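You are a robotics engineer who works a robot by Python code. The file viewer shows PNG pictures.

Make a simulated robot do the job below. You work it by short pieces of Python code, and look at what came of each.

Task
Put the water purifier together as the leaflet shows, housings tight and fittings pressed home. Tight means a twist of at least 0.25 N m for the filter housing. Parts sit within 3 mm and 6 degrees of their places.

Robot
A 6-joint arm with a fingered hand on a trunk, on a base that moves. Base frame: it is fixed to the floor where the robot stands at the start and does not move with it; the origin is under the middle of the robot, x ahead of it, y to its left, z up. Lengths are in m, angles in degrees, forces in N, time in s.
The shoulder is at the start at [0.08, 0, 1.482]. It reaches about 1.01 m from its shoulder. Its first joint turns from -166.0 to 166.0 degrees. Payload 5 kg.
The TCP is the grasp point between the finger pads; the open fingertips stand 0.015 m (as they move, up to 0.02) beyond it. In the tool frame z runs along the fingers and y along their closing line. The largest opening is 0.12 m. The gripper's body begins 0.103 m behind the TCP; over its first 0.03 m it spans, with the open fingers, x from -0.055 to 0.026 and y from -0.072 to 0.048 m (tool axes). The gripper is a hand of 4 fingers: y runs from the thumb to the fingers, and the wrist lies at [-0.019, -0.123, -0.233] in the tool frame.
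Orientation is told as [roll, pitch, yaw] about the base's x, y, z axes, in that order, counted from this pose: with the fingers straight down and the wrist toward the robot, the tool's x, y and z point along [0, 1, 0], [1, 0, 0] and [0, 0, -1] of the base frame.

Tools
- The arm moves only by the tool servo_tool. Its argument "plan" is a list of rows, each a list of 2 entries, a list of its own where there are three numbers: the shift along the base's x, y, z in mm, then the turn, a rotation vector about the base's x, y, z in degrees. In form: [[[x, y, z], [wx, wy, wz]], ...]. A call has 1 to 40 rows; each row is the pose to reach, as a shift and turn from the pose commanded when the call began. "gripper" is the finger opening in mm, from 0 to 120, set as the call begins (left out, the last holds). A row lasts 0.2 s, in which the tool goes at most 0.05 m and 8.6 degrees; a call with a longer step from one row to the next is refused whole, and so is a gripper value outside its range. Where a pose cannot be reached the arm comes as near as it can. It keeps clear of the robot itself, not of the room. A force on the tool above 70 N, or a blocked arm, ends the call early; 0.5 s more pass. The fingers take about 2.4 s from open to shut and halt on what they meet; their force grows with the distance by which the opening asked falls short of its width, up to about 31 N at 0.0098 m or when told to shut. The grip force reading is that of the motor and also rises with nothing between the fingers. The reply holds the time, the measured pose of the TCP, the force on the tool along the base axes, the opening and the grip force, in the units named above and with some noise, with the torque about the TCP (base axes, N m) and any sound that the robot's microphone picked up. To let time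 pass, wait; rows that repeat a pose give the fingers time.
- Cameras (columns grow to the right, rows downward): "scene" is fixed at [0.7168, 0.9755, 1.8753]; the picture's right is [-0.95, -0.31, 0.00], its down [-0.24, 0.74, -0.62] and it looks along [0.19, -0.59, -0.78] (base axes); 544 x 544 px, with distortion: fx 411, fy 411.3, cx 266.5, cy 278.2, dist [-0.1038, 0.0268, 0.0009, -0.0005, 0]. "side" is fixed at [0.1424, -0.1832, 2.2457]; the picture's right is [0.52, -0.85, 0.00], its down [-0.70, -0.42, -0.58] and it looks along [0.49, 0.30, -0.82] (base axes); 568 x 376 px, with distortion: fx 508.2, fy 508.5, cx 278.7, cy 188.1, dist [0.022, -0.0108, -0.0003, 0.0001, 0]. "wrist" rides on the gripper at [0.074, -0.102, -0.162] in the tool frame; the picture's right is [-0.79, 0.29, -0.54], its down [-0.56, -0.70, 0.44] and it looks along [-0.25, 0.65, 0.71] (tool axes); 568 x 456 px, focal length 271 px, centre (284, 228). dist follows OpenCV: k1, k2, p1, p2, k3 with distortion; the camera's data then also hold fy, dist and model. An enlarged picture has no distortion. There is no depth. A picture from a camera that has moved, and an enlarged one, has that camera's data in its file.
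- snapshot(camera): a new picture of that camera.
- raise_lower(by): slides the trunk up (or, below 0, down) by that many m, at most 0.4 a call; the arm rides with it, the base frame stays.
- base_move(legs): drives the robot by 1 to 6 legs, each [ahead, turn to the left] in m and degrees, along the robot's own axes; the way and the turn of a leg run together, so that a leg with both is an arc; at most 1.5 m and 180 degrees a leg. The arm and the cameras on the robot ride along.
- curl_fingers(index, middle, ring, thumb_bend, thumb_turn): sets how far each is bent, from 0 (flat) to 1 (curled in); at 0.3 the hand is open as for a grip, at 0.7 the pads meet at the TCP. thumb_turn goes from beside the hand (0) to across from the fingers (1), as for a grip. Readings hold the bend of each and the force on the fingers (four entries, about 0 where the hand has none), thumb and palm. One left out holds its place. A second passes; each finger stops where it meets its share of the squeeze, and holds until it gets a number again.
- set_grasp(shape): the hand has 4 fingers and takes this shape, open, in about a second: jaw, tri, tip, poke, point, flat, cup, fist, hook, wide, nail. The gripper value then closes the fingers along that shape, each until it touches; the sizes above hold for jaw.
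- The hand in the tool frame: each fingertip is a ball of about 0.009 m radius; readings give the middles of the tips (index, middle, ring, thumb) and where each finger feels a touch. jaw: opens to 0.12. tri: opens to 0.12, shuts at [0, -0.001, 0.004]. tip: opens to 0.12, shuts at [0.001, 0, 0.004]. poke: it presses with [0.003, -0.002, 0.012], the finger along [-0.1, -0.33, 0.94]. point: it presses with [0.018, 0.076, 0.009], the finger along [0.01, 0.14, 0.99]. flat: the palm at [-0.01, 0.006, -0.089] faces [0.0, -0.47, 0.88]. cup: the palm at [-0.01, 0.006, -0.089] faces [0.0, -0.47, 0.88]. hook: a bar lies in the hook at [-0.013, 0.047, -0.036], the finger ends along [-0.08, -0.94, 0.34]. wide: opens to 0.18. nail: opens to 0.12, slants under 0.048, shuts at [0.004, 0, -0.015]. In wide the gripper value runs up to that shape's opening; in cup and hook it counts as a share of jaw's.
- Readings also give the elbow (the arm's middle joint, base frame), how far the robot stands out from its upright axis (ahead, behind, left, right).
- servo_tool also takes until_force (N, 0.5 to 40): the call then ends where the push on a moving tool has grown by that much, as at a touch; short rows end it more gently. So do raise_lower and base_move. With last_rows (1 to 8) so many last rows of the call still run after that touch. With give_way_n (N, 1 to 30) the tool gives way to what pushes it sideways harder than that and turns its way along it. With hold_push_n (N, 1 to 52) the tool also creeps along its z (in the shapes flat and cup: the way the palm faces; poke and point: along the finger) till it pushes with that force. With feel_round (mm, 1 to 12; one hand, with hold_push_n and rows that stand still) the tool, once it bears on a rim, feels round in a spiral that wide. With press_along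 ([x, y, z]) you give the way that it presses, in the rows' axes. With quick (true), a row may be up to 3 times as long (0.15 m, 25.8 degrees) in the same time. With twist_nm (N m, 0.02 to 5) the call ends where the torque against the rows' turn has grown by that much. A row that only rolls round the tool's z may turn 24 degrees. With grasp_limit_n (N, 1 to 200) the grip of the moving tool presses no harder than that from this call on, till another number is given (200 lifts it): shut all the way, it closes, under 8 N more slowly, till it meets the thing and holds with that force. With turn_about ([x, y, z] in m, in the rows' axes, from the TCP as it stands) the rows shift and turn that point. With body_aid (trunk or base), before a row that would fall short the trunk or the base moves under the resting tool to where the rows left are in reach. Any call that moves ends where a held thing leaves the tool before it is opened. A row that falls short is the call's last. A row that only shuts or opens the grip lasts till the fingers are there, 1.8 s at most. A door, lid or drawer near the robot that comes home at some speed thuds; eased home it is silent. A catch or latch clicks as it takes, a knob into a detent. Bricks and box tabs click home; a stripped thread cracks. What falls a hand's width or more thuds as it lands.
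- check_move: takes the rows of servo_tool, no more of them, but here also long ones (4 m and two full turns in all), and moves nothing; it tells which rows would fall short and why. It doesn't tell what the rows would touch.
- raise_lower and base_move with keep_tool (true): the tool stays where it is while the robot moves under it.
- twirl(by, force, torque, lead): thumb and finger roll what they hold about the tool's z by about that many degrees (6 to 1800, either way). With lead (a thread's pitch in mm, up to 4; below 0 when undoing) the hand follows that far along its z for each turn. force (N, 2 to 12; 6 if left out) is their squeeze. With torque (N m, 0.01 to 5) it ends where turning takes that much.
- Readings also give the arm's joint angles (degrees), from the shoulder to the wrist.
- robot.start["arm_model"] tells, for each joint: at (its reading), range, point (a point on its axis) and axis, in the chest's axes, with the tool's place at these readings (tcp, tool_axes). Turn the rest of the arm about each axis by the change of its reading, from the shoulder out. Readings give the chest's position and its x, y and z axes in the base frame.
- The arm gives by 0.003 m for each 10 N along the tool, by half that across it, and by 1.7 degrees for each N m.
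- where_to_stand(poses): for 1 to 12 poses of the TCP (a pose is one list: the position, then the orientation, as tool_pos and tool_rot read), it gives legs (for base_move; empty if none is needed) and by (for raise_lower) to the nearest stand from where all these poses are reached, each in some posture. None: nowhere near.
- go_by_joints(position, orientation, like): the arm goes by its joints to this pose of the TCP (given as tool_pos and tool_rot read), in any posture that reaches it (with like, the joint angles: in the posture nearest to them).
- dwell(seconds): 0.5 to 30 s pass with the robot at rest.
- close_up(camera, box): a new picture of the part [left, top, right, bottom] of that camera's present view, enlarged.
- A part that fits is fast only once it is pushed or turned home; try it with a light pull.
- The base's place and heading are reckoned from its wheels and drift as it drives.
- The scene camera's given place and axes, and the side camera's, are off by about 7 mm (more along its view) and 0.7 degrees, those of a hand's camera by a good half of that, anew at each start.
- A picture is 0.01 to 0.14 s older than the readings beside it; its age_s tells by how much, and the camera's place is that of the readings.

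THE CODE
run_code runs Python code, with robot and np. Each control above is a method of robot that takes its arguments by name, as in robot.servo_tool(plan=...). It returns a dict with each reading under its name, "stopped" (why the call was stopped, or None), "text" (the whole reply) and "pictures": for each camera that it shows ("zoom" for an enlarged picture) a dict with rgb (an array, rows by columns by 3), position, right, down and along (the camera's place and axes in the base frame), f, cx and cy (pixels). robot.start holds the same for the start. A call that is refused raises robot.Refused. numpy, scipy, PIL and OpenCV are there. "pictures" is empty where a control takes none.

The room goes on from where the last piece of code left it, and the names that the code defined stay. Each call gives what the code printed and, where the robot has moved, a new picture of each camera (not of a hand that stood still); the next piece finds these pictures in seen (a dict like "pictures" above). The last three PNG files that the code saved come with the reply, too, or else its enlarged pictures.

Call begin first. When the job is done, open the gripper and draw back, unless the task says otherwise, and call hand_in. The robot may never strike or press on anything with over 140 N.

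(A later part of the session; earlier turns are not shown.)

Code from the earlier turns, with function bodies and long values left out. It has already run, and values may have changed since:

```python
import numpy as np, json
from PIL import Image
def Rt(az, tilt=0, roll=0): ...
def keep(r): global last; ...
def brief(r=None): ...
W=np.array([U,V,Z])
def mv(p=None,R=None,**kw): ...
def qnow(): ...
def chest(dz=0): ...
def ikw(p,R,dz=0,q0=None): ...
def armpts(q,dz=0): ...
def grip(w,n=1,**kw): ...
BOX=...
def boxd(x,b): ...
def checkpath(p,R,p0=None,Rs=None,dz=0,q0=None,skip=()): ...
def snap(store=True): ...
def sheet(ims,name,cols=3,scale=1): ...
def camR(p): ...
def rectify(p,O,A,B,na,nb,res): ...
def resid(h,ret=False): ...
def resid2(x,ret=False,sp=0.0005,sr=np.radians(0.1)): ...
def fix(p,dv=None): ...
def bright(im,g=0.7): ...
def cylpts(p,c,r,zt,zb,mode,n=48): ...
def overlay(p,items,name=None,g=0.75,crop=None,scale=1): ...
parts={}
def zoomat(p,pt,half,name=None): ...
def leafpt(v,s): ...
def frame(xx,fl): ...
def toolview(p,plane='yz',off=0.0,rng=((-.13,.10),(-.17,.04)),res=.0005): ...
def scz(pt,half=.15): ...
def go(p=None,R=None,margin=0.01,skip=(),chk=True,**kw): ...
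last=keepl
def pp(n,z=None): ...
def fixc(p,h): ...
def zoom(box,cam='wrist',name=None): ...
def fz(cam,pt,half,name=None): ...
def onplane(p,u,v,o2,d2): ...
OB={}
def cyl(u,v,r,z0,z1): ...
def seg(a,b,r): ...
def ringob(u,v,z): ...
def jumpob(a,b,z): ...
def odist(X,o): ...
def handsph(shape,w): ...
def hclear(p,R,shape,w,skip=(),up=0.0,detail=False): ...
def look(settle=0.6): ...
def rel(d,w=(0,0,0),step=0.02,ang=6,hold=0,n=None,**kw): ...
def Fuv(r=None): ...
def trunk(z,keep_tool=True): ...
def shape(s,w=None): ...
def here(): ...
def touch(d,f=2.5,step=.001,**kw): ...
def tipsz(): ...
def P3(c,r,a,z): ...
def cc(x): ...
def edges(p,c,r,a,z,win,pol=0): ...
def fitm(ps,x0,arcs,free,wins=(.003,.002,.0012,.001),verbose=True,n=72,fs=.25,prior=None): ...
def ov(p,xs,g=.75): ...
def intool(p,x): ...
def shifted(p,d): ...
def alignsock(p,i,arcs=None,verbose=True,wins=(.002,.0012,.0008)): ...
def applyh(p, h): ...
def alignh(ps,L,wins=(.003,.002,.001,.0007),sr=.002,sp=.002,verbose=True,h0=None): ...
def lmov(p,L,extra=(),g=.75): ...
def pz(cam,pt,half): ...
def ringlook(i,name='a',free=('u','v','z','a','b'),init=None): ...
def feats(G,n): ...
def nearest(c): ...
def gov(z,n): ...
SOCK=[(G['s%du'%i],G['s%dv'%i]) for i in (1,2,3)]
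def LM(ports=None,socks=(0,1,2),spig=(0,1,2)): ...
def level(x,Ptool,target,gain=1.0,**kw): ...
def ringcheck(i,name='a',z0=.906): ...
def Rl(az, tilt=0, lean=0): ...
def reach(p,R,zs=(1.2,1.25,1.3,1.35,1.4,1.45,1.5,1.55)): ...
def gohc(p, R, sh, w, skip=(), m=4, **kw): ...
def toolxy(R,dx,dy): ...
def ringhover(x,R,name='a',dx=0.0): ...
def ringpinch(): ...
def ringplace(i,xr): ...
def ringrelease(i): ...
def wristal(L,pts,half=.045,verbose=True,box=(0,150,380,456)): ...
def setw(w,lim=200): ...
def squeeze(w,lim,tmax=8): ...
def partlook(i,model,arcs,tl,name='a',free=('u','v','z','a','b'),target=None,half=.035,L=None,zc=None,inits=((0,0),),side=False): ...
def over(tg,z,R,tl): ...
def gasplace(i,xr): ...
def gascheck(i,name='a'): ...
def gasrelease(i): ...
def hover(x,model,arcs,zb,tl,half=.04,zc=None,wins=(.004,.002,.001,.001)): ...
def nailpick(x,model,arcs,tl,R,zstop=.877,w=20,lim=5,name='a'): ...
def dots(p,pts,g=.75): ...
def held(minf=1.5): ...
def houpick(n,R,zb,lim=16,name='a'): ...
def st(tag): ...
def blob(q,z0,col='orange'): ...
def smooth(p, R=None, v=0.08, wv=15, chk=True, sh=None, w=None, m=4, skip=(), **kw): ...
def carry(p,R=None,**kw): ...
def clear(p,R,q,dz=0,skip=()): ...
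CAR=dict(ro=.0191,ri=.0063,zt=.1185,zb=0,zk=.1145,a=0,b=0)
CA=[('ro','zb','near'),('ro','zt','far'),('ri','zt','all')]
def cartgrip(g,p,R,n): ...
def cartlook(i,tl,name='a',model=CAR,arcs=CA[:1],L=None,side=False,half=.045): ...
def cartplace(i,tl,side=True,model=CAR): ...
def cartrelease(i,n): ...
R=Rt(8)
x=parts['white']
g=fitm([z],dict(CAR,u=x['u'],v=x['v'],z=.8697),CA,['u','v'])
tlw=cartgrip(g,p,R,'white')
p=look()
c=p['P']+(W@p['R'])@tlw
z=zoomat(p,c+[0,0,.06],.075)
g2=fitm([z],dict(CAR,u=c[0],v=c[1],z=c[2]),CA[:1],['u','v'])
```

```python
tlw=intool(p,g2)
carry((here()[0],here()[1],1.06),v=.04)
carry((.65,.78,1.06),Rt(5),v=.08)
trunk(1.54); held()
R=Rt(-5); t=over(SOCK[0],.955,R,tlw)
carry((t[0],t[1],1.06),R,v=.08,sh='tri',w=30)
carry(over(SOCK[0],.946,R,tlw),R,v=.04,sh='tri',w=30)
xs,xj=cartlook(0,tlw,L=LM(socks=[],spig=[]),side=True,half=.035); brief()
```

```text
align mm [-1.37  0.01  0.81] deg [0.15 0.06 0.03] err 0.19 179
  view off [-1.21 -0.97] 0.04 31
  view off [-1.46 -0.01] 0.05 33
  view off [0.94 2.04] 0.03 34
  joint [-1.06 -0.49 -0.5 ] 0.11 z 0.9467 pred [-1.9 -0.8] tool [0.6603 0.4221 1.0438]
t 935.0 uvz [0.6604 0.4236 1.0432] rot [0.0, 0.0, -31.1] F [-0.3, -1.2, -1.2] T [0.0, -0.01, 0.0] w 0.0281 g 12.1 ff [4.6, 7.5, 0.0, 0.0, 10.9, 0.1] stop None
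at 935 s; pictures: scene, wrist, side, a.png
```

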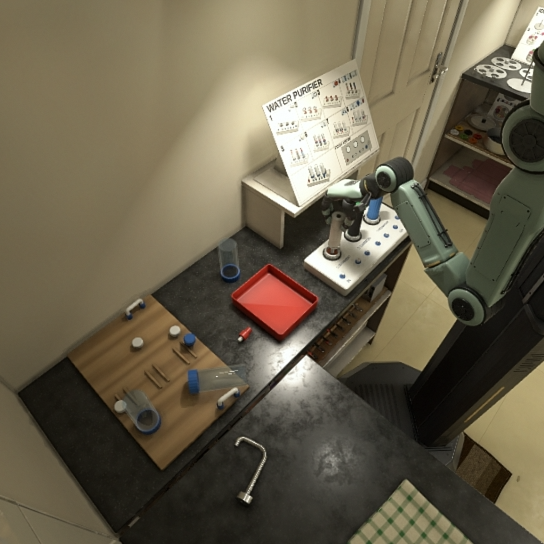

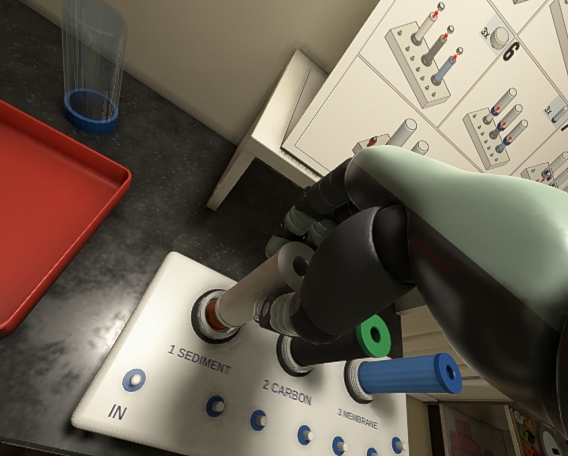

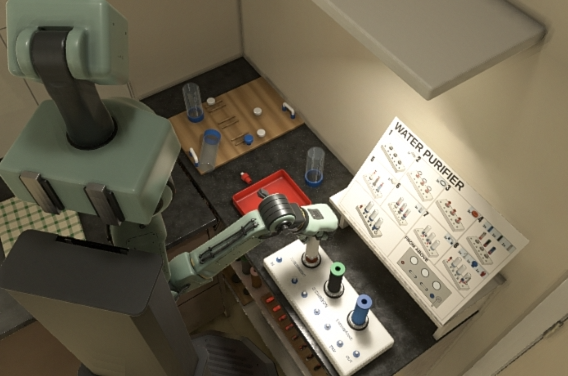

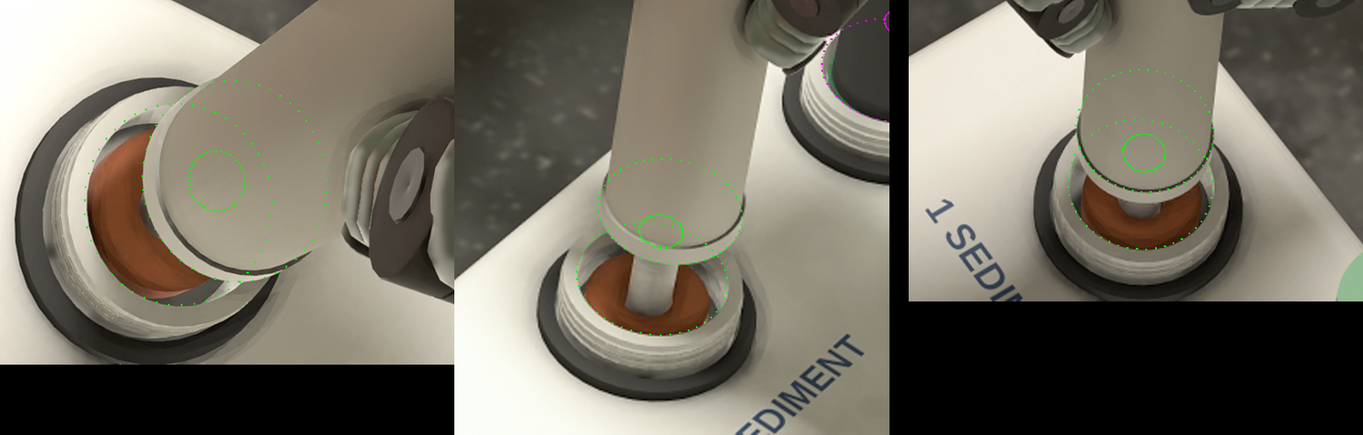

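```python
rel([.0013,.0004,-.0035],n=2)
xs,xj=cartlook(0,tlw,L=LM(socks=[],spig=[]),side=True,half=.035,name='b')
off=np.mean([[q['u'],q['v']] for q in xs[:2]],0)-SOCK[0]; print(off); assert np.linalg.norm(off)<.0013
z0=here()[2]
touch([0,0,-.036],f=3); brief(); fz_=here()[2]-tlw[2]; print('went down',z0-here()[2],'foot z',fz_)
if fz_<.9155: g=cartrelease(0,'white')
```

```text
align mm [-0.7  -1.62 -0.43] deg [0.01 0.07 0.09] err 0.17 174
  view off [-0.34 -0.36] 0.05 31
  view off [-0.45  0.45] 0.06 34
  view off [1.92 2.59] 0.02 35
  joint [-0.13  0.05 -0.39] 0.11 z 0.9432 pred [-1.  0.] tool [0.661  0.4229 1.0404]
[-0.0004  0.    ]
t 944.0 uvz [0.6623 0.4248 1.01  ] rot [0.0, 0.0, -31.1] F [-0.2, 0.3, 0.7] T [0.05, -0.01, 0.0] w 0.0276 g 11.7 ff [3.8, 7.5, 0.0, 0.0, 10.9, 0.1] stop stopped in row 36: the force on the tool changed by as much as was asked; the commanded pose now lies on the row's line, as far along as the tool got
went down 0.03049999999999997 foot z 0.912848749953724
t 946.1 uvz [0.662  0.4243 1.0099] rot [0.0, 0.0, -31.1] F [-0.5, 0.1, 2.4] T [-0.01, -0.03, -0.04] w 0.0279 g 11.6 ff [4.5, 7.1, 0.0, 0.0, 11.2, 0.0] stop stopped in row 8: the force on the tool changed by as much as was asked; the commanded pose now lies on the row's line, as far along as the tool got
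[] ['chest axes: [[0.9433, 0.332, 0.0002], [-0.332, 0.9433, 0.0], [-0.0002, 0.0, 1.0]]', "stopped in row 8: the force on the tool changed by as much as was asked; the commanded pose now lies on the row's line, as far along as the tool got"]
top tilt [-0.3  0.6] foot z 0.9128 0.2367095518928886
at 951 s; pictures: scene, wrist, side, b.png, a.png
```

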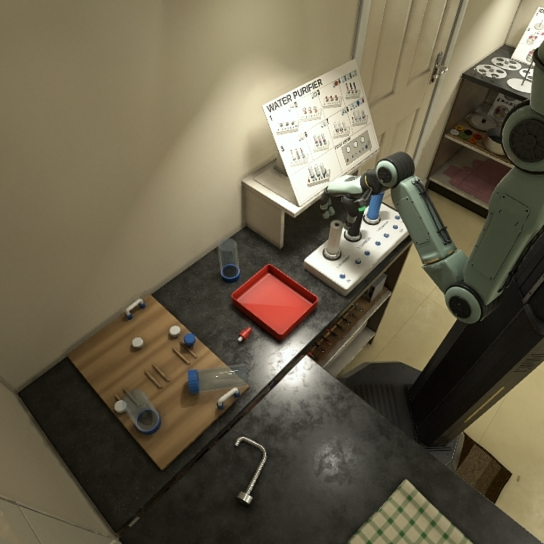

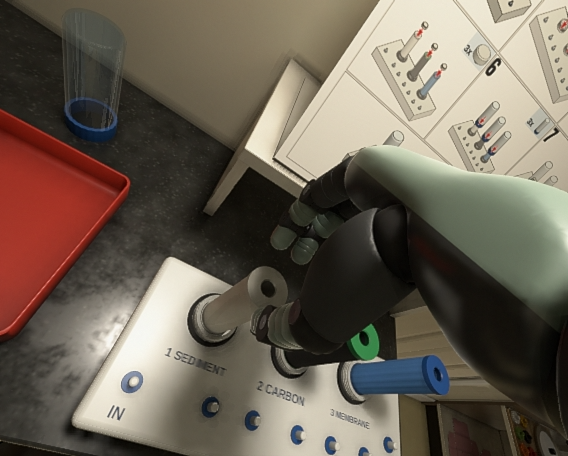

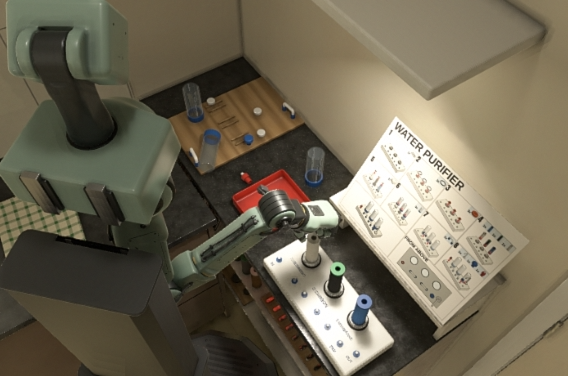

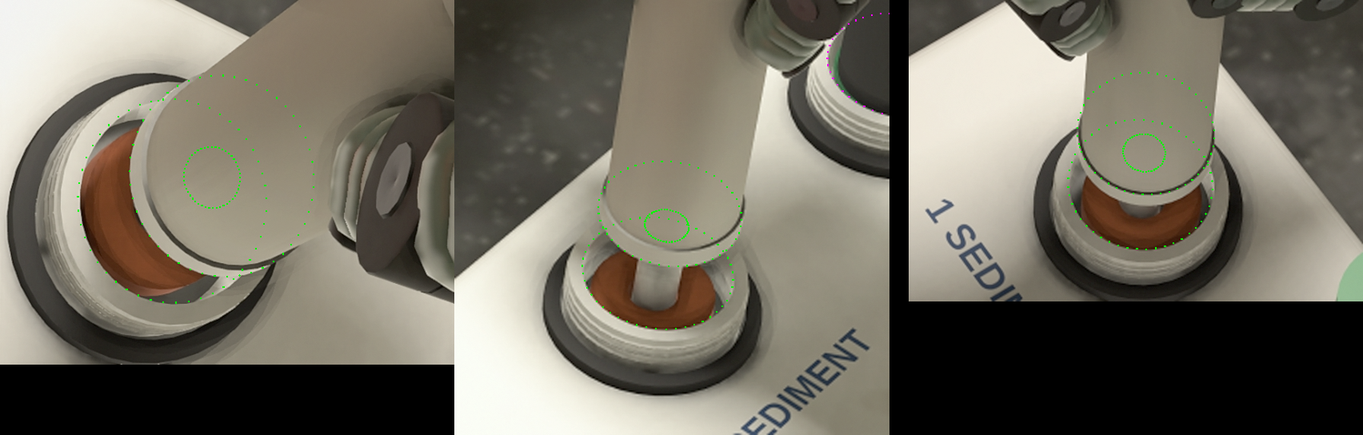

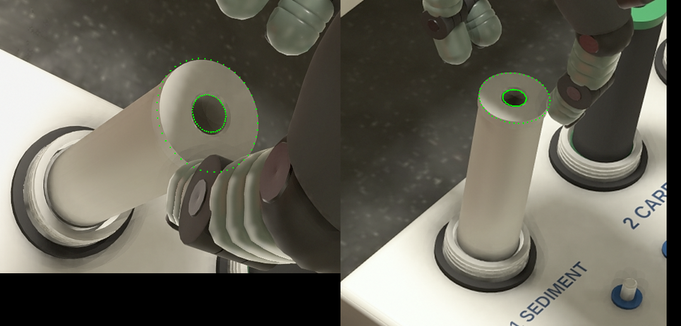

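```python
smooth((.65,.55,1.09),Rt(0),sh='tri',w=50)
p=look()
smooth((.68,.80,1.07),Rt(20),v=.15,sh='tri',w=50)
TOP=[]
for i in (0,1,2):
    ps=[pz('scene',(*SOCK[i],1.03),.04),pz('side',(*SOCK[i],1.03),.04)]
    g=fitm(ps,dict(CAR,u=SOCK[i][0],v=SOCK[i][1],z=.9112),CA[1:],['u','v','z'],verbose=False); print(i,np.round([(g['u']-SOCK[i][0])*1000,(g['v']-SOCK[i][1])*1000],1),round(g['z'],4),g['err']); TOP.append((g['u'],g['v'],g['z']+.1185))
z1=robot.close_up(camera='side',box=[340,160,460,270])['pictures']['zoom']['rgb']; z2=robot.close_up(camera='side',box=[420,200,530,320])['pictures']['zoom']['rgb']
z3=robot.close_up(camera='scene',box=[275,110,385,200])['pictures']['zoom']['rgb']
Image.fromarray(z1).save('a.png');Image.fromarray(z2).save('b.png');Image.fromarray(z3).save('c.png')
```

```text
0 [0.1 0.6] 0.9122 0.2615660486735205
1 [-0.6  0.5] 0.9121 0.2758088925889919
2 [0.6 0.9] 0.9121 0.2618993916146915
at 956 s; pictures: scene, wrist, side, a.png, b.png, c.png
```

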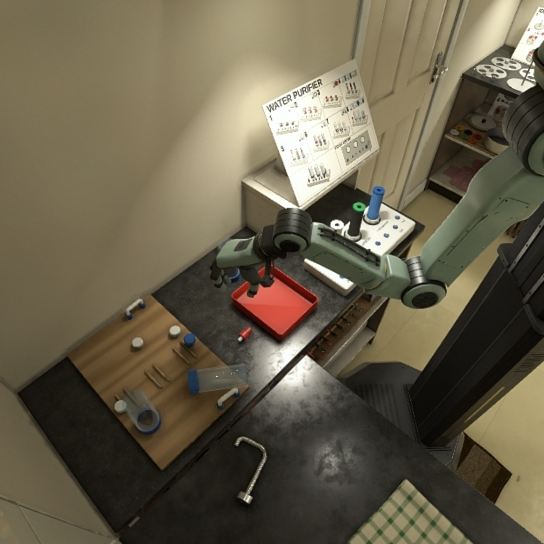

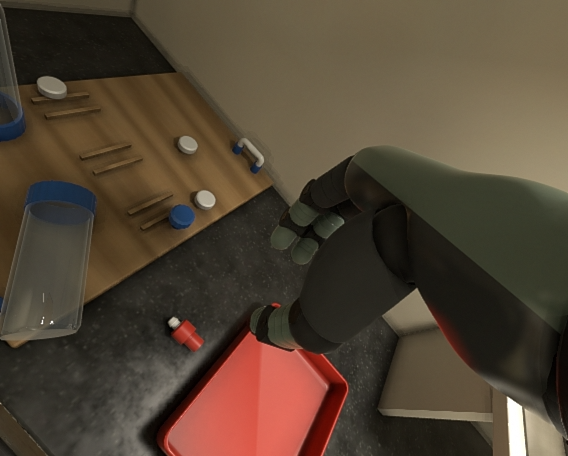

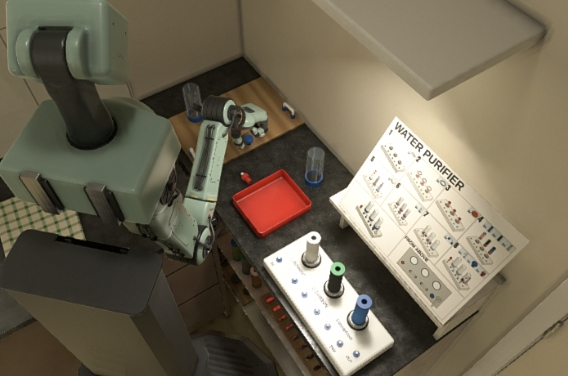

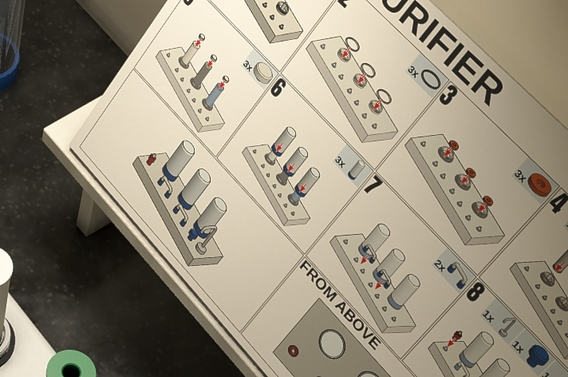

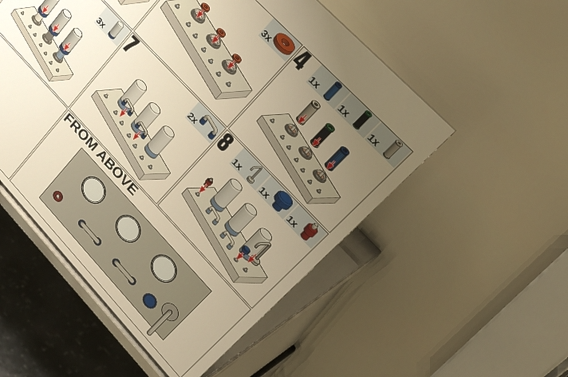

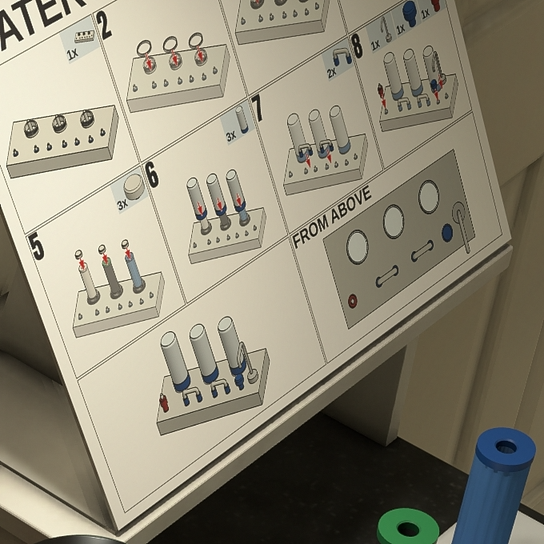

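```python
p=look(); ims=[]
for n in ('capA','capB','capC','tap'):
    x=parts[n]; ims.append(bright(zoomat(p,(x['u'],x['v'],.88),.03)['rgb']))
for n in ('capA','capB','capC','tap'):
    x=parts[n]; ims.append(bright(fz('side',(x['u'],x['v'],.88),.03)['rgb']))
sheet(ims,'a',4,.65)
for n in ('capA','capB'):
    x=parts[n]
    for az in (0,20,40,60,80):
        R=Rt(az); print(n,az,reach((x['u'],x['v'],.888),R),hclear((x['u'],x['v'],.888),R,'tip',45,skip=(n,'board','top'),up=.08,detail=True))
x=parts['capC']
for az in (40,60,70,80,100):
    R=Rt(az); print('C',az,reach((x['u'],x['v'],.888),R),hclear((x['u'],x['v'],.888),R,'tip',45,skip=('capC','board','top'),up=.08,detail=True))
```

```text
capA 0 [1.2, 1.25, 1.3, 1.35, 1.4, 1.45, 1.5, 1.55] [('tap', -9.1), ('rails', 1.4), ('capB', 69.6)]
capA 20 [1.2, 1.25, 1.3, 1.35, 1.4, 1.45, 1.5, 1.55] [('tap', -8.4), ('rails', 9.5), ('capB', 56.3)]
capA 40 [1.2, 1.25, 1.3, 1.35, 1.4, 1.45, 1.5, 1.55] [('tap', 2.9), ('rails', 19.2), ('capB', 46.3)]
capA 60 [1.2, 1.25, 1.3, 1.35, 1.4, 1.45, 1.5, 1.55] [('tap', 16.7), ('rails', 28.8), ('capB', 42.4)]
capA 80 [1.2, 1.25, 1.3, 1.35, 1.4, 1.45, 1.5] [('tap', 28.4), ('rails', 29.9), ('capB', 46.0)]
capB 0 [1.2, 1.25, 1.3, 1.35] [('rails', 34.8), ('jB', 49.9), ('hB', 59.4)]
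capB 20 [1.2, 1.25, 1.3, 1.35, 1.4] [('rails', 39.7), ('jB', 45.7), ('capA', 58.1)]
capB 40 [1.2, 1.25, 1.3, 1.35, 1.4] [('capA', 46.2), ('jB', 46.3), ('rails', 49.1)]
capB 60 [1.2, 1.25, 1.3, 1.35, 1.4] [('capA', 40.1), ('wall', 52.5), ('jB', 54.8)]
capB 80 [1.2, 1.25, 1.3] [('capA', 41.9), ('wall', 56.9), ('jB', 57.7)]
C 40 [1.2, 1.25, 1.3, 1.35] [('hB', -2.8), ('rails', 2.8), ('hA', 109.0)]
C 60 [1.2, 1.25, 1.3, 1.35] [('rails', -0.3), ('hB', 6.0), ('hA', 103.7)]
C 70 [1.2, 1.25, 1.3] [('rails', -1.2), ('hB', 11.6), ('back', 101.9)]
C 80 [1.2, 1.25] [('rails', -1.5), ('hB', 17.4), ('back', 101.0)]
C 100 [] [('rails', -1.5), ('hB', 21.8), ('back', 103.6)]
at 957 s; pictures: scene, wrist, side, a.png
```

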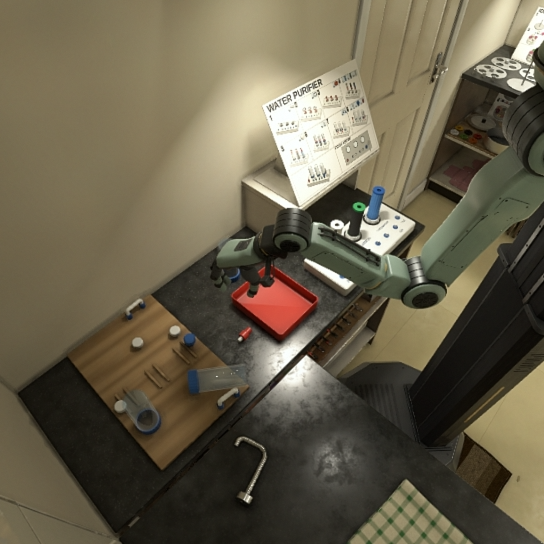

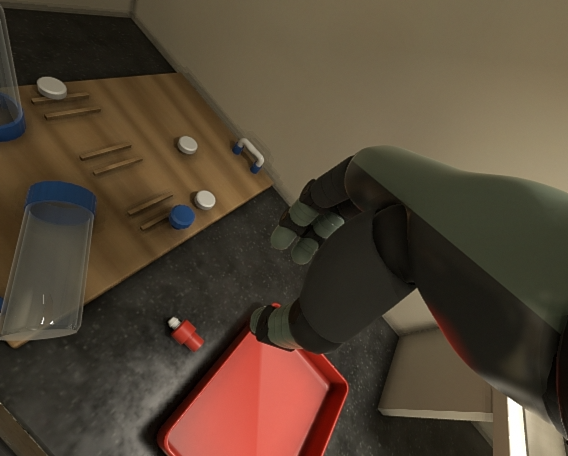

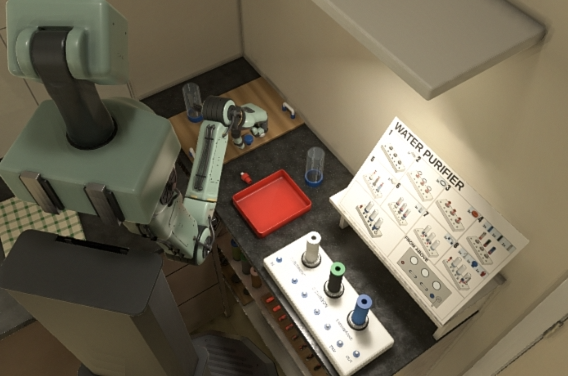

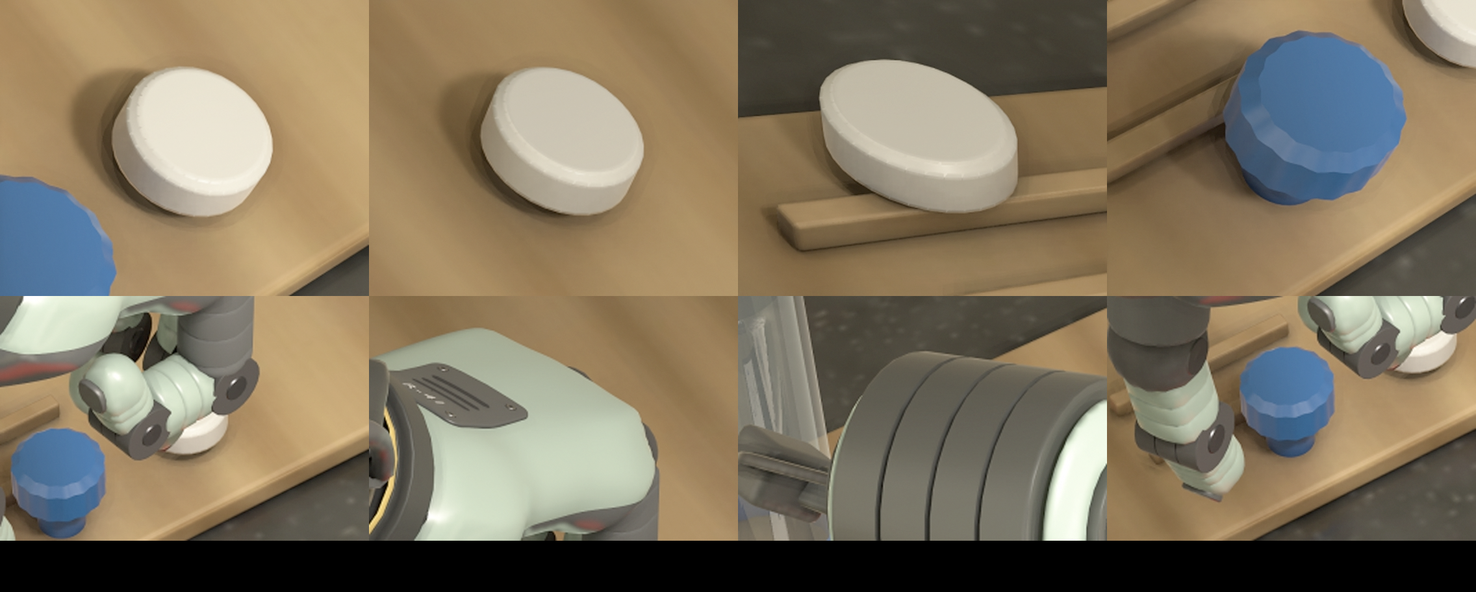

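```python
CAP=dict(ro=.0149,zb=0,zt=.0092,a=0,b=0); CPA=[('ro','zb','near'),('ro','zt','far')]
x=parts['capB']; R=Rt(30)
trunk(1.42)
smooth((.76,.95,1.0),R,v=.12,sh='tri',w=50); trunk(1.30); setw(38)
smooth((x['u'],x['v'],.925),R,v=.1,sh='tri',w=38)
p=look(); z=zoomat(p,(x['u'],x['v'],.883),.035); s=fz('scene',(x['u'],x['v'],.883),.035)
g=fitm([z],dict(CAP,u=x['u'],v=x['v'],z=.8775),CPA,['u','v','ro','zt'])
sheet([ov(z,[(g,CPA)]),ov(s,[(g,CPA)])],'a',2,.9); brief(); print(tipsz()); print(hclear((x['u'],x['v'],.888),R,'tri',38,skip=('capB','board','top'),up=.05,detail=True))
```

```text
{'ro': 0.0158, 'zb': 0.0, 'zt': 0.0066, 'a': 0.0, 'b': 0.0, 'u': 0.8508, 'v': 1.0341, 'z': 0.8775, 'err': 0.1438, 'n': 63.0}
t 968.3 uvz [0.8491 1.0347 0.9252] rot [0.0, -0.1, 4.1] F [-0.4, 0.7, 0.2] T [0.02, -0.01, 0.02] w 0.0376 g 0.0 ff [0.1, 0.0, 0.0, 0.1, 0.0, 0.0] stop None
[[11.2, 28.1, 5.1], [0.2, -29.1, 4.5]]
[('jB', 44.8), ('rails', 45.9), ('capA', 53.3)]
at 968 s; pictures: scene, wrist, side, a.png
```

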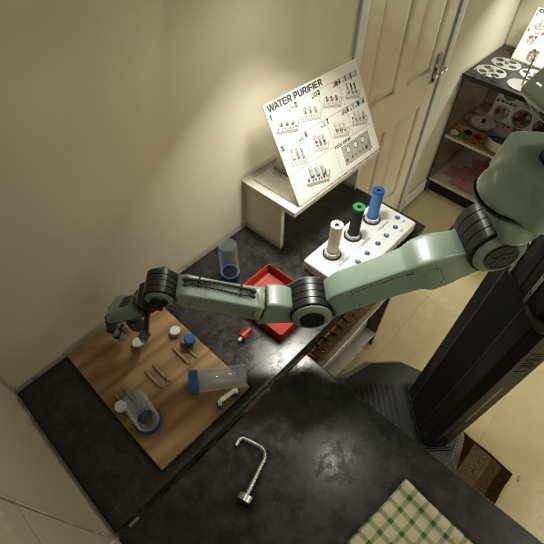

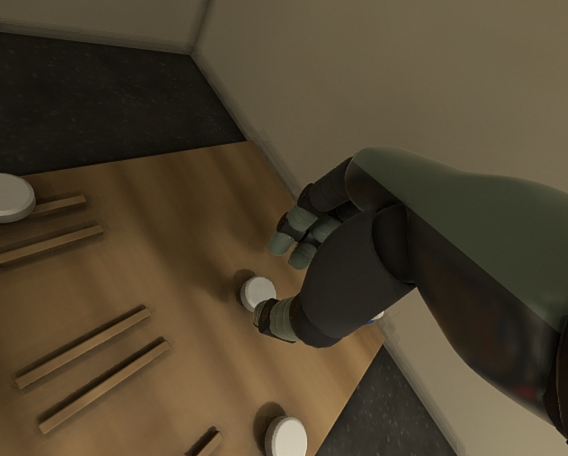

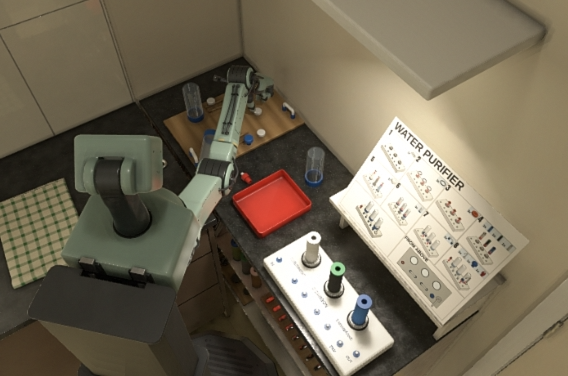

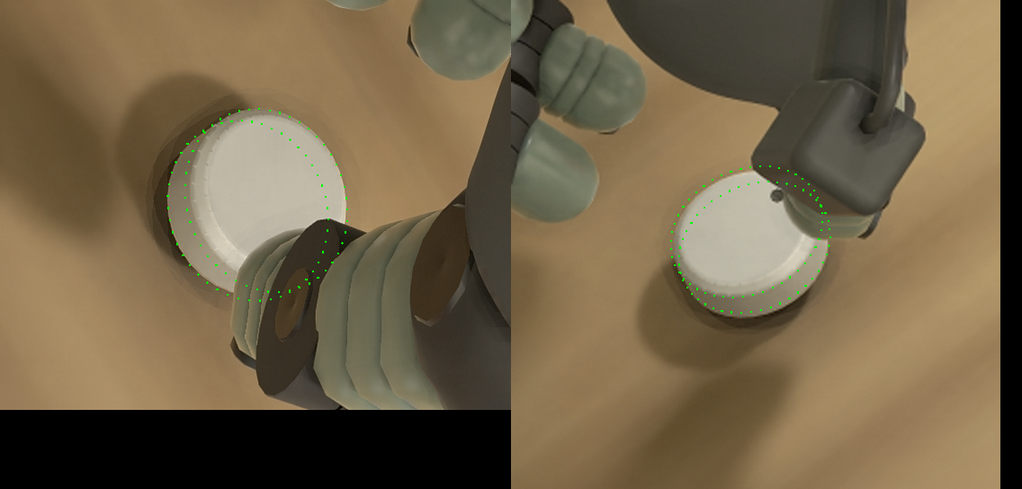

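```python
CAP=dict(ro=.015,zb=0,zt=.0088,a=0,b=0)
def capgrip(n,R,lim=7,zg=.8895):
    x=parts[n]
    p=look(); z=zoomat(p,(x['u'],x['v'],.883),.035)
    g=fitm([z],dict(CAP,u=x['u'],v=x['v'],z=.8775),CPA,['u','v'],wins=(.003,.002,.001,.0007))
    d=np.array([g['u'],g['v'],0])-p['P']-toolxy(R,0,-.001); print('corr',d[:2]*1000); assert np.linalg.norm(d[:2])<.006
    rel([d[0],d[1],0],n=1); rel([0,0,.905-here()[2]],step=.006)
    p=look(); z2=zoomat(p,(x['u'],x['v'],.883),.035)
    g2=fitm([z2],dict(g),CPA,['u','v'],wins=(.002,.001,.0007)); print('in tool',intool(p,g2)*1000)
    rel([0,0,zg-p['P'][2]],step=.003,until_force=2); brief()
    squeeze(0,3); squeeze(0,lim)
    p=look(); z3=zoomat(p,(x['u'],x['v'],.883),.035)
    g3=fitm([z3],dict(g2),CPA,['u','v'],wins=(.002,.001,.0007)); tl=intool(p,g3); print('gripped, in tool',tl*1000)
    rel([0,0,.004],step=.002); rel([0,0,.008],step=.004); keep(robot.dwell(seconds=1)); brief()
    p=look(); c=p['P']+(W@p['R'])@tl; z4=zoomat(p,c+[0,0,.005],.035)
    sheet([ov(z,[(g,CPA)]),ov(z2,[(g2,CPA)]),ov(z3,[(g3,CPA)]),ov(z4,[(dict(g3,u=c[0],v=c[1],z=c[2]),CPA)])],'a',4,.6)
    return tl
tlc=capgrip('capB',R)
```

```text
{'ro': 0.015, 'zb': 0.0, 'zt': 0.0088, 'a': 0.0, 'b': 0.0, 'u': 0.8501, 'v': 1.0346, 'z': 0.8775, 'err': 0.0293, 'n': 58.0}
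corr [ 0.7231 -0.5971]
{'ro': 0.015, 'zb': 0.0, 'zt': 0.0088, 'a': 0.0, 'b': 0.0, 'u': 0.8495, 'v': 1.0333, 'z': 0.8775, 'err': 0.0478, 'n': 62.0}
in tool [ 0.052  -1.5505 27.1162]
t 972.6 uvz [0.8498 1.0344 0.8889] rot [0.0, -0.1, 4.1] F [-0.5, -0.6, -1.4] T [0.01, -0.01, -0.04] w 0.0376 g 0.2 ff [0.1, 0.0, 0.1, 0.0, 0.0, 0.0] stop None
t 974.2 uvz [0.8497 1.0344 0.8891] rot [0.0, -0.1, 4.1] F [0.7, 0.0, 0.5] T [-0.04, 0.02, 0.0] w 0.0222 g 2.7 ff [1.9, 2.2, 0.0, 0.0, 3.8, 0.0] stop None
[[10.5, 21.4, 4.7], [0.7, -20.7, 4.8]]
t 975.4 uvz [0.8498 1.0344 0.8891] rot [0.0, -0.1, 4.1] F [-0.5, 0.0, -0.9] T [0.0, -0.02, -0.01] w 0.0223 g 5.6 ff [2.1, 3.4, 0.0, 0.1, 5.3, 0.1] stop None
[[10.5, 21.4, 4.7], [0.7, -20.7, 4.8]]
{'ro': 0.015, 'zb': 0.0, 'zt': 0.0088, 'a': 0.0, 'b': 0.0, 'u': 0.852, 'v': 1.0344, 'z': 0.8775, 'err': 0.1056, 'n': 56.0}
gripped, in tool [-0.0111  2.2454 13.1125]
t 978.3 uvz [0.8504 1.0352 0.9021] rot [0.0, -0.1, 4.1] F [1.4, -0.5, 0.2] T [0.0, 0.0, 0.03] w 0.023 g 4.9 ff [1.8, 3.4, 0.0, 0.0, 5.7, 0.0] stop None
at 979 s; pictures: scene, wrist, side, a.png
```

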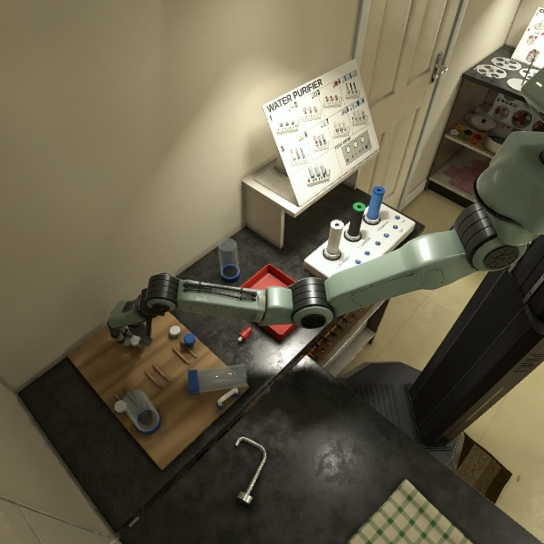

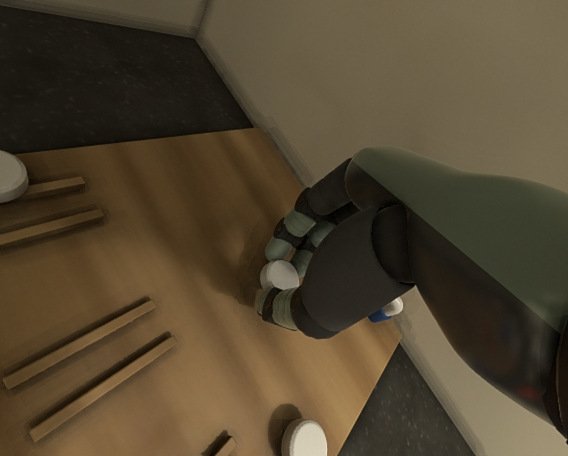

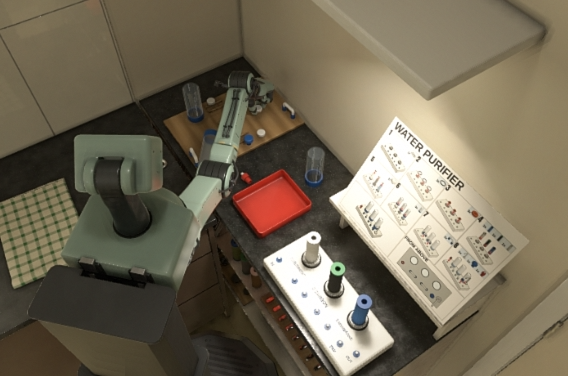

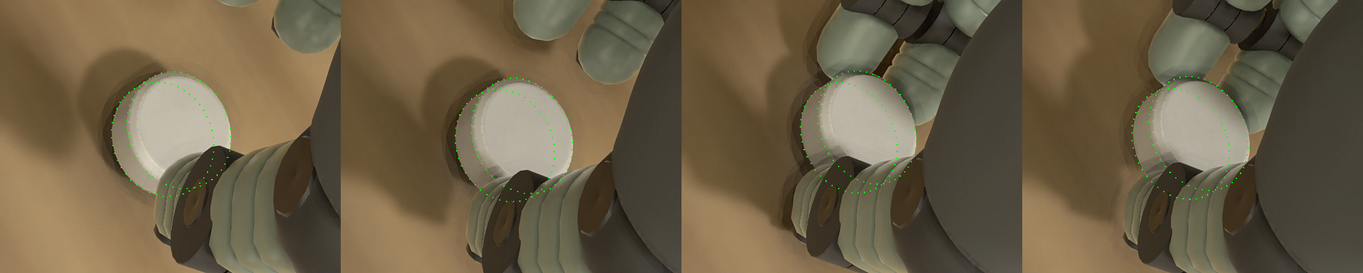

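```python
p=look(); c=p['P']+(W@p['R'])@tlc; z=zoomat(p,c+[0,0,.005],.025); s=fz('scene',c+[0,0,.005],.03); sd=fz('side',c+[0,0,.005],.03)
res=[]
for a_,b_ in ((0,0),(.2,0),(-.2,0),(0,.2),(0,-.2)):
    g=fitm([z],dict(CAP,u=c[0],v=c[1],z=c[2],a=a_,b=b_),CPA,['u','v','z','a','b'],wins=(.002,.001,.0007,.0005),verbose=False); res.append(g); print(np.degrees([g['a'],g['b']]).round(1),(intool(p,g)*1000).round(1),g['err'],g['n'])
g=min(res,key=lambda g:g['err'])
sheet([bright(z['rgb']),ov(z,[(g,CPA)]),ov(s,[(g,CPA)]),ov(sd,[(g,CPA)])],'a',2,1)
```

```text
[-0.2  2.8] [-0.9  2.9 14.1] 0.05822191412662752 55
[0.1 2.9] [-0.8  2.8 14. ] 0.048407199987160456 55
[-0.1  2.9] [-0.9  2.9 14.1] 0.05935664514377857 56
[-0.   2.9] [-0.8  2.8 14. ] 0.052422496092281334 54
[-12.1  -9. ] [-2.8  7.1 19.6] 0.11967666112882291 50
at 980 s; pictures: scene, wrist, side, a.png
```

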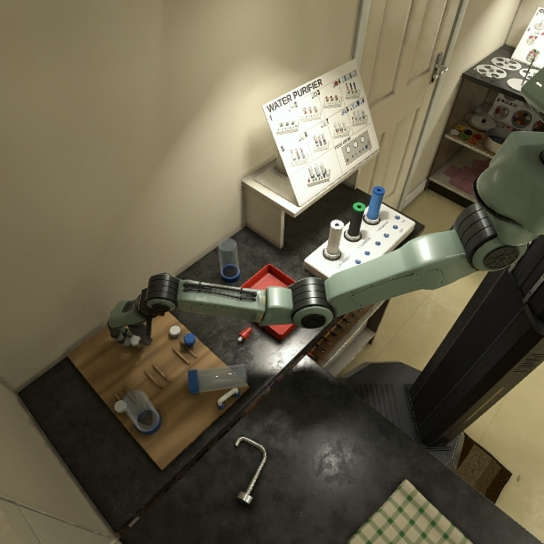

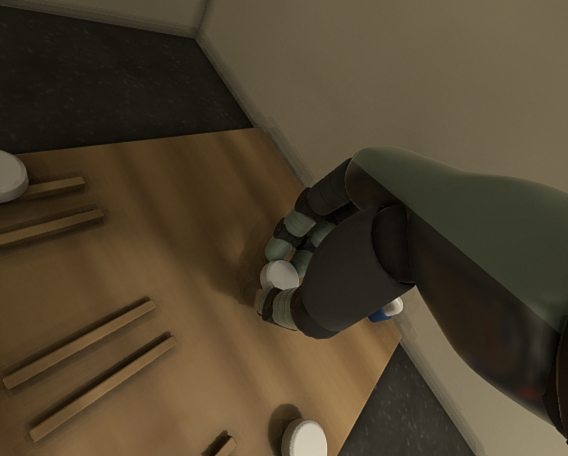

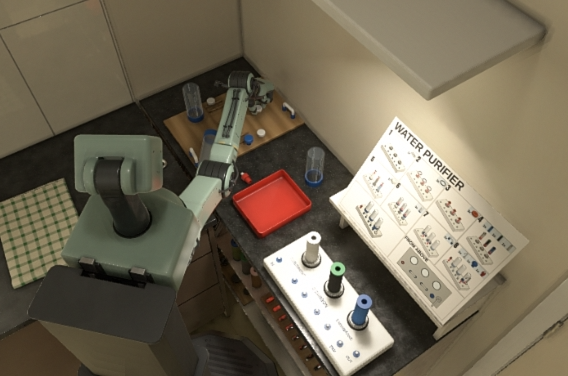

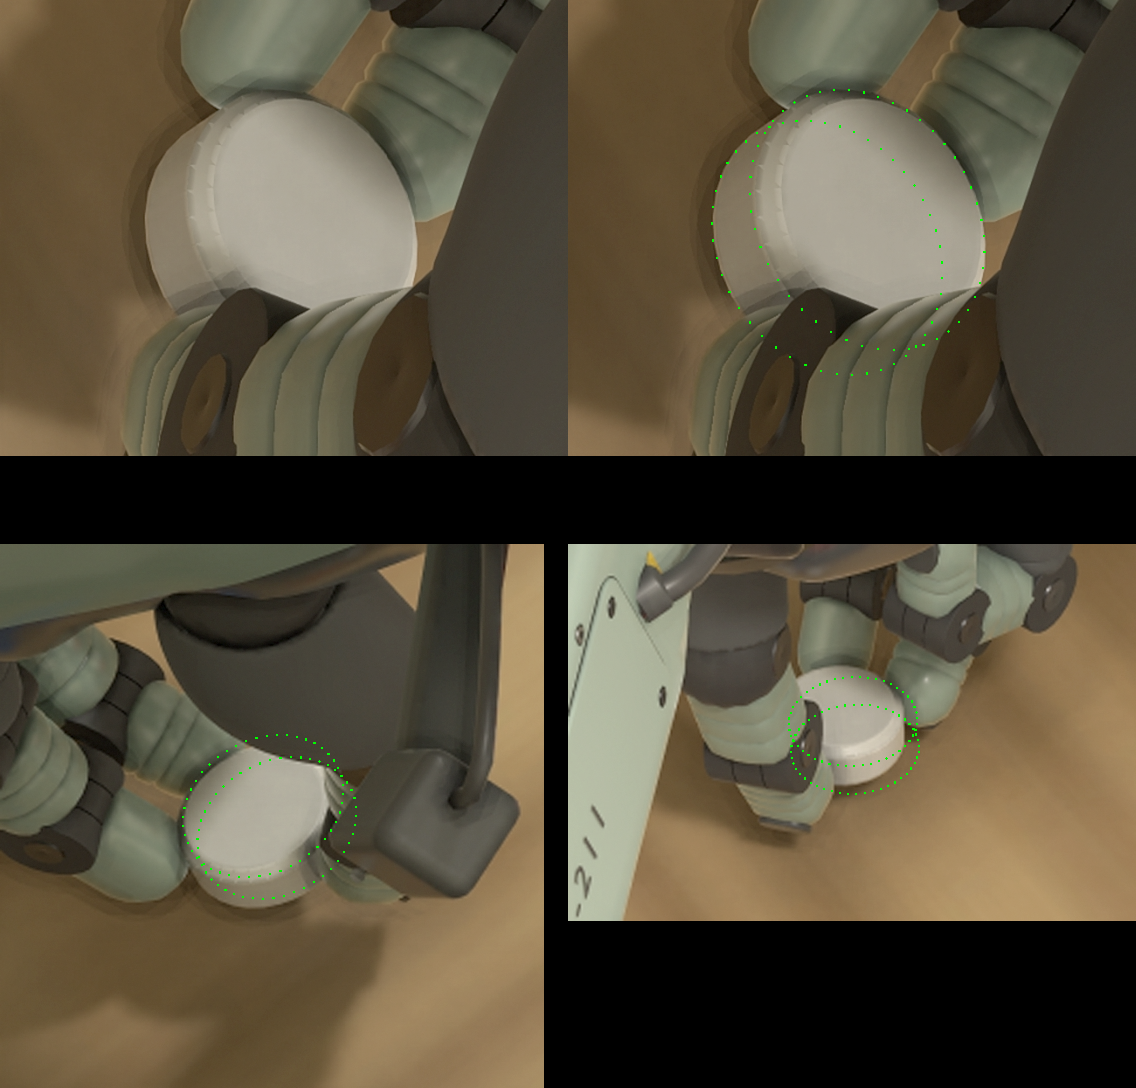

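```python
def capin(name=None,tl=None):
    p=look(); c=p['P']+(W@p['R'])@(tlc if tl is None else tl); z=zoomat(p,c+[0,0,.005],.025)
    g=fitm([z],dict(CAP,u=c[0],v=c[1],z=c[2]),CPA,['u','v','a','b'],wins=(.002,.001,.0007,.0005),verbose=False)
    n=(W@p['R']).T@np.array([g['a'],g['b'],1.]); print('in tool',(intool(p,g)*1000).round(1),'tilt(tool x,y)',np.degrees(n[:2]).round(1),round(g['err'],2),g['n'],'w',last['width'])
    return ov(z,[(g,CPA)])
del OB['capB']; ims=[capin()]
carry((.84,1.03,.95),v=.04); ims.append(capin())
carry((.72,.84,.96),Rt(15),v=.06,sh='tri',w=24); ims.append(capin())
trunk(1.53); held(); ims.append(capin())
sheet(ims,'a',4,.6)
```

```text
in tool [-0.4  2.2 13.1] tilt(tool x,y) [1.6 1.8] 0.05 53 w 0.023
width changed 0.023 0.0192
in tool [-0.6  1.8 13.1] tilt(tool x,y) [1.3 1.8] 0.06 50 w 0.0197
width changed 0.0197 0.0216
in tool [-0.4  1.7 13.1] tilt(tool x,y) [-1.   0.1] 0.04 48 w 0.0216
in tool [-0.4  1.8 13.1] tilt(tool x,y) [-1. -0.] 0.04 47 w 0.0216
at 993 s; pictures: scene, wrist, side, a.png
```

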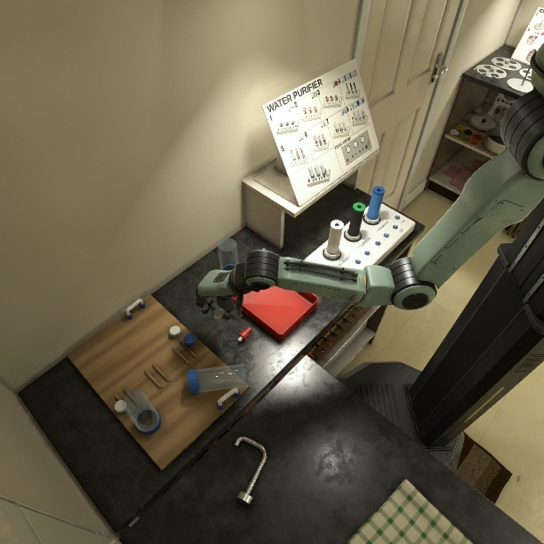

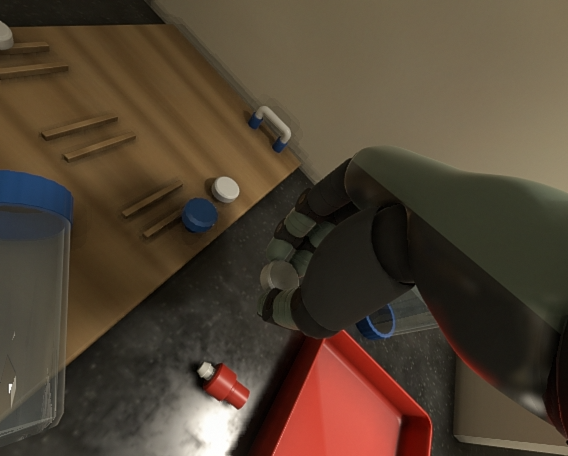

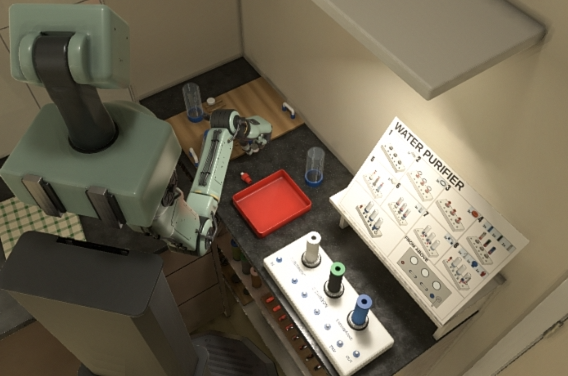

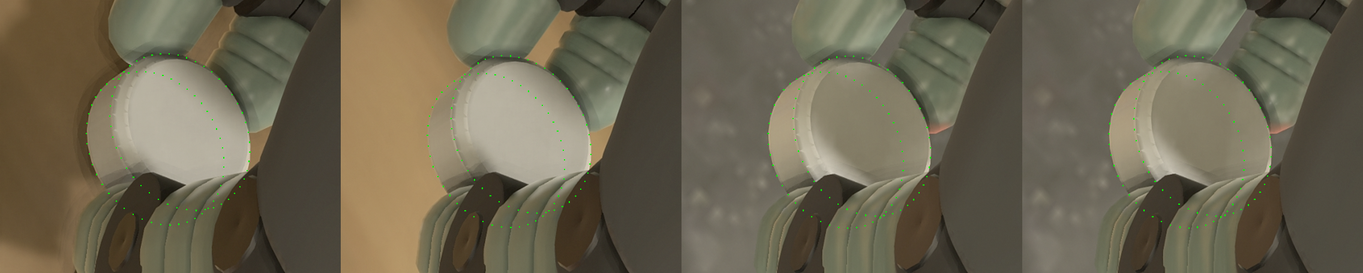

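```python
tlc=np.array([-.0004,.0018,.0131])
def caplook(i,tl,name='a',half=.03):
    p=look(); c=p['P']+(W@p['R'])@tl; m=(c[0],c[1],(c[2]+1.03)/2)
    z=zoomat(p,m,half); s=pz('scene',m,half*1.2); sd=pz('side',m,half*1.2)
    out=[]; ims=[]
    for q in (z,s,sd):
        gc=fitm([q],dict(CAP,u=c[0],v=c[1],z=c[2]),CPA,['u','v'],wins=(.003,.0015,.001,.0006),verbose=False)
        gt=fitm([q],dict(CAR,u=TOP[i][0],v=TOP[i][1],z=TOP[i][2]-.1185,zk=.1185-.004),[('ro','zt','all')],['u','v'],wins=(.002,.0015,.001,.0006),verbose=False)
        out.append([gc['u']-gt['u'],gc['v']-gt['v']]); print(' cap-top mm',np.round(np.array(out[-1])*1000,1),'top',np.round([(gt['u']-TOP[i][0])*1000,(gt['v']-TOP[i][1])*1000],1),round(gc['err'],2),round(gt['err'],2))
        ims.append(ov(q,[(gc,CPA),(gt,CA[1:])]))
    print('pred',((c[:2]-TOP[i][:2])*1000).round(1),'head bottom z',round(c[2],4))
    sheet(ims,name,3,.85); return np.array(out)
carry((.66,.62,1.08),Rt(0),v=.07,sh='tri',w=24)
R=Rt(-15); t=over(TOP[2],1.0306+.008+.008,R,tlc)
carry((t[0],t[1],1.08),R,v=.07,sh='tri',w=24)
carry(t,R,v=.03)
o=caplook(2,tlc); brief()
```

```text
cap-top mm [-1.   0.2] top [-0.8  0.8] 0.09 0.05
 cap-top mm [-0.8 -0.6] top [ 0.5 -0.9] 0.18 0.16
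 cap-top mm [-0.9  0.5] top [0.2 0.3] 0.22 0.06
pred [-2.   0.9] head bottom z 1.0469
t 1005.7 uvz [0.6597 0.2028 1.0602] rot [-0.1, 0.0, -40.9] F [-1.1, -0.3, 0.6] T [0.01, 0.02, 0.02] w 0.0222 g 7.3 ff [2.8, 5.0, 0.0, 0.0, 6.8, 0.0] stop None
at 1006 s; pictures: scene, wrist, side, a.png
```

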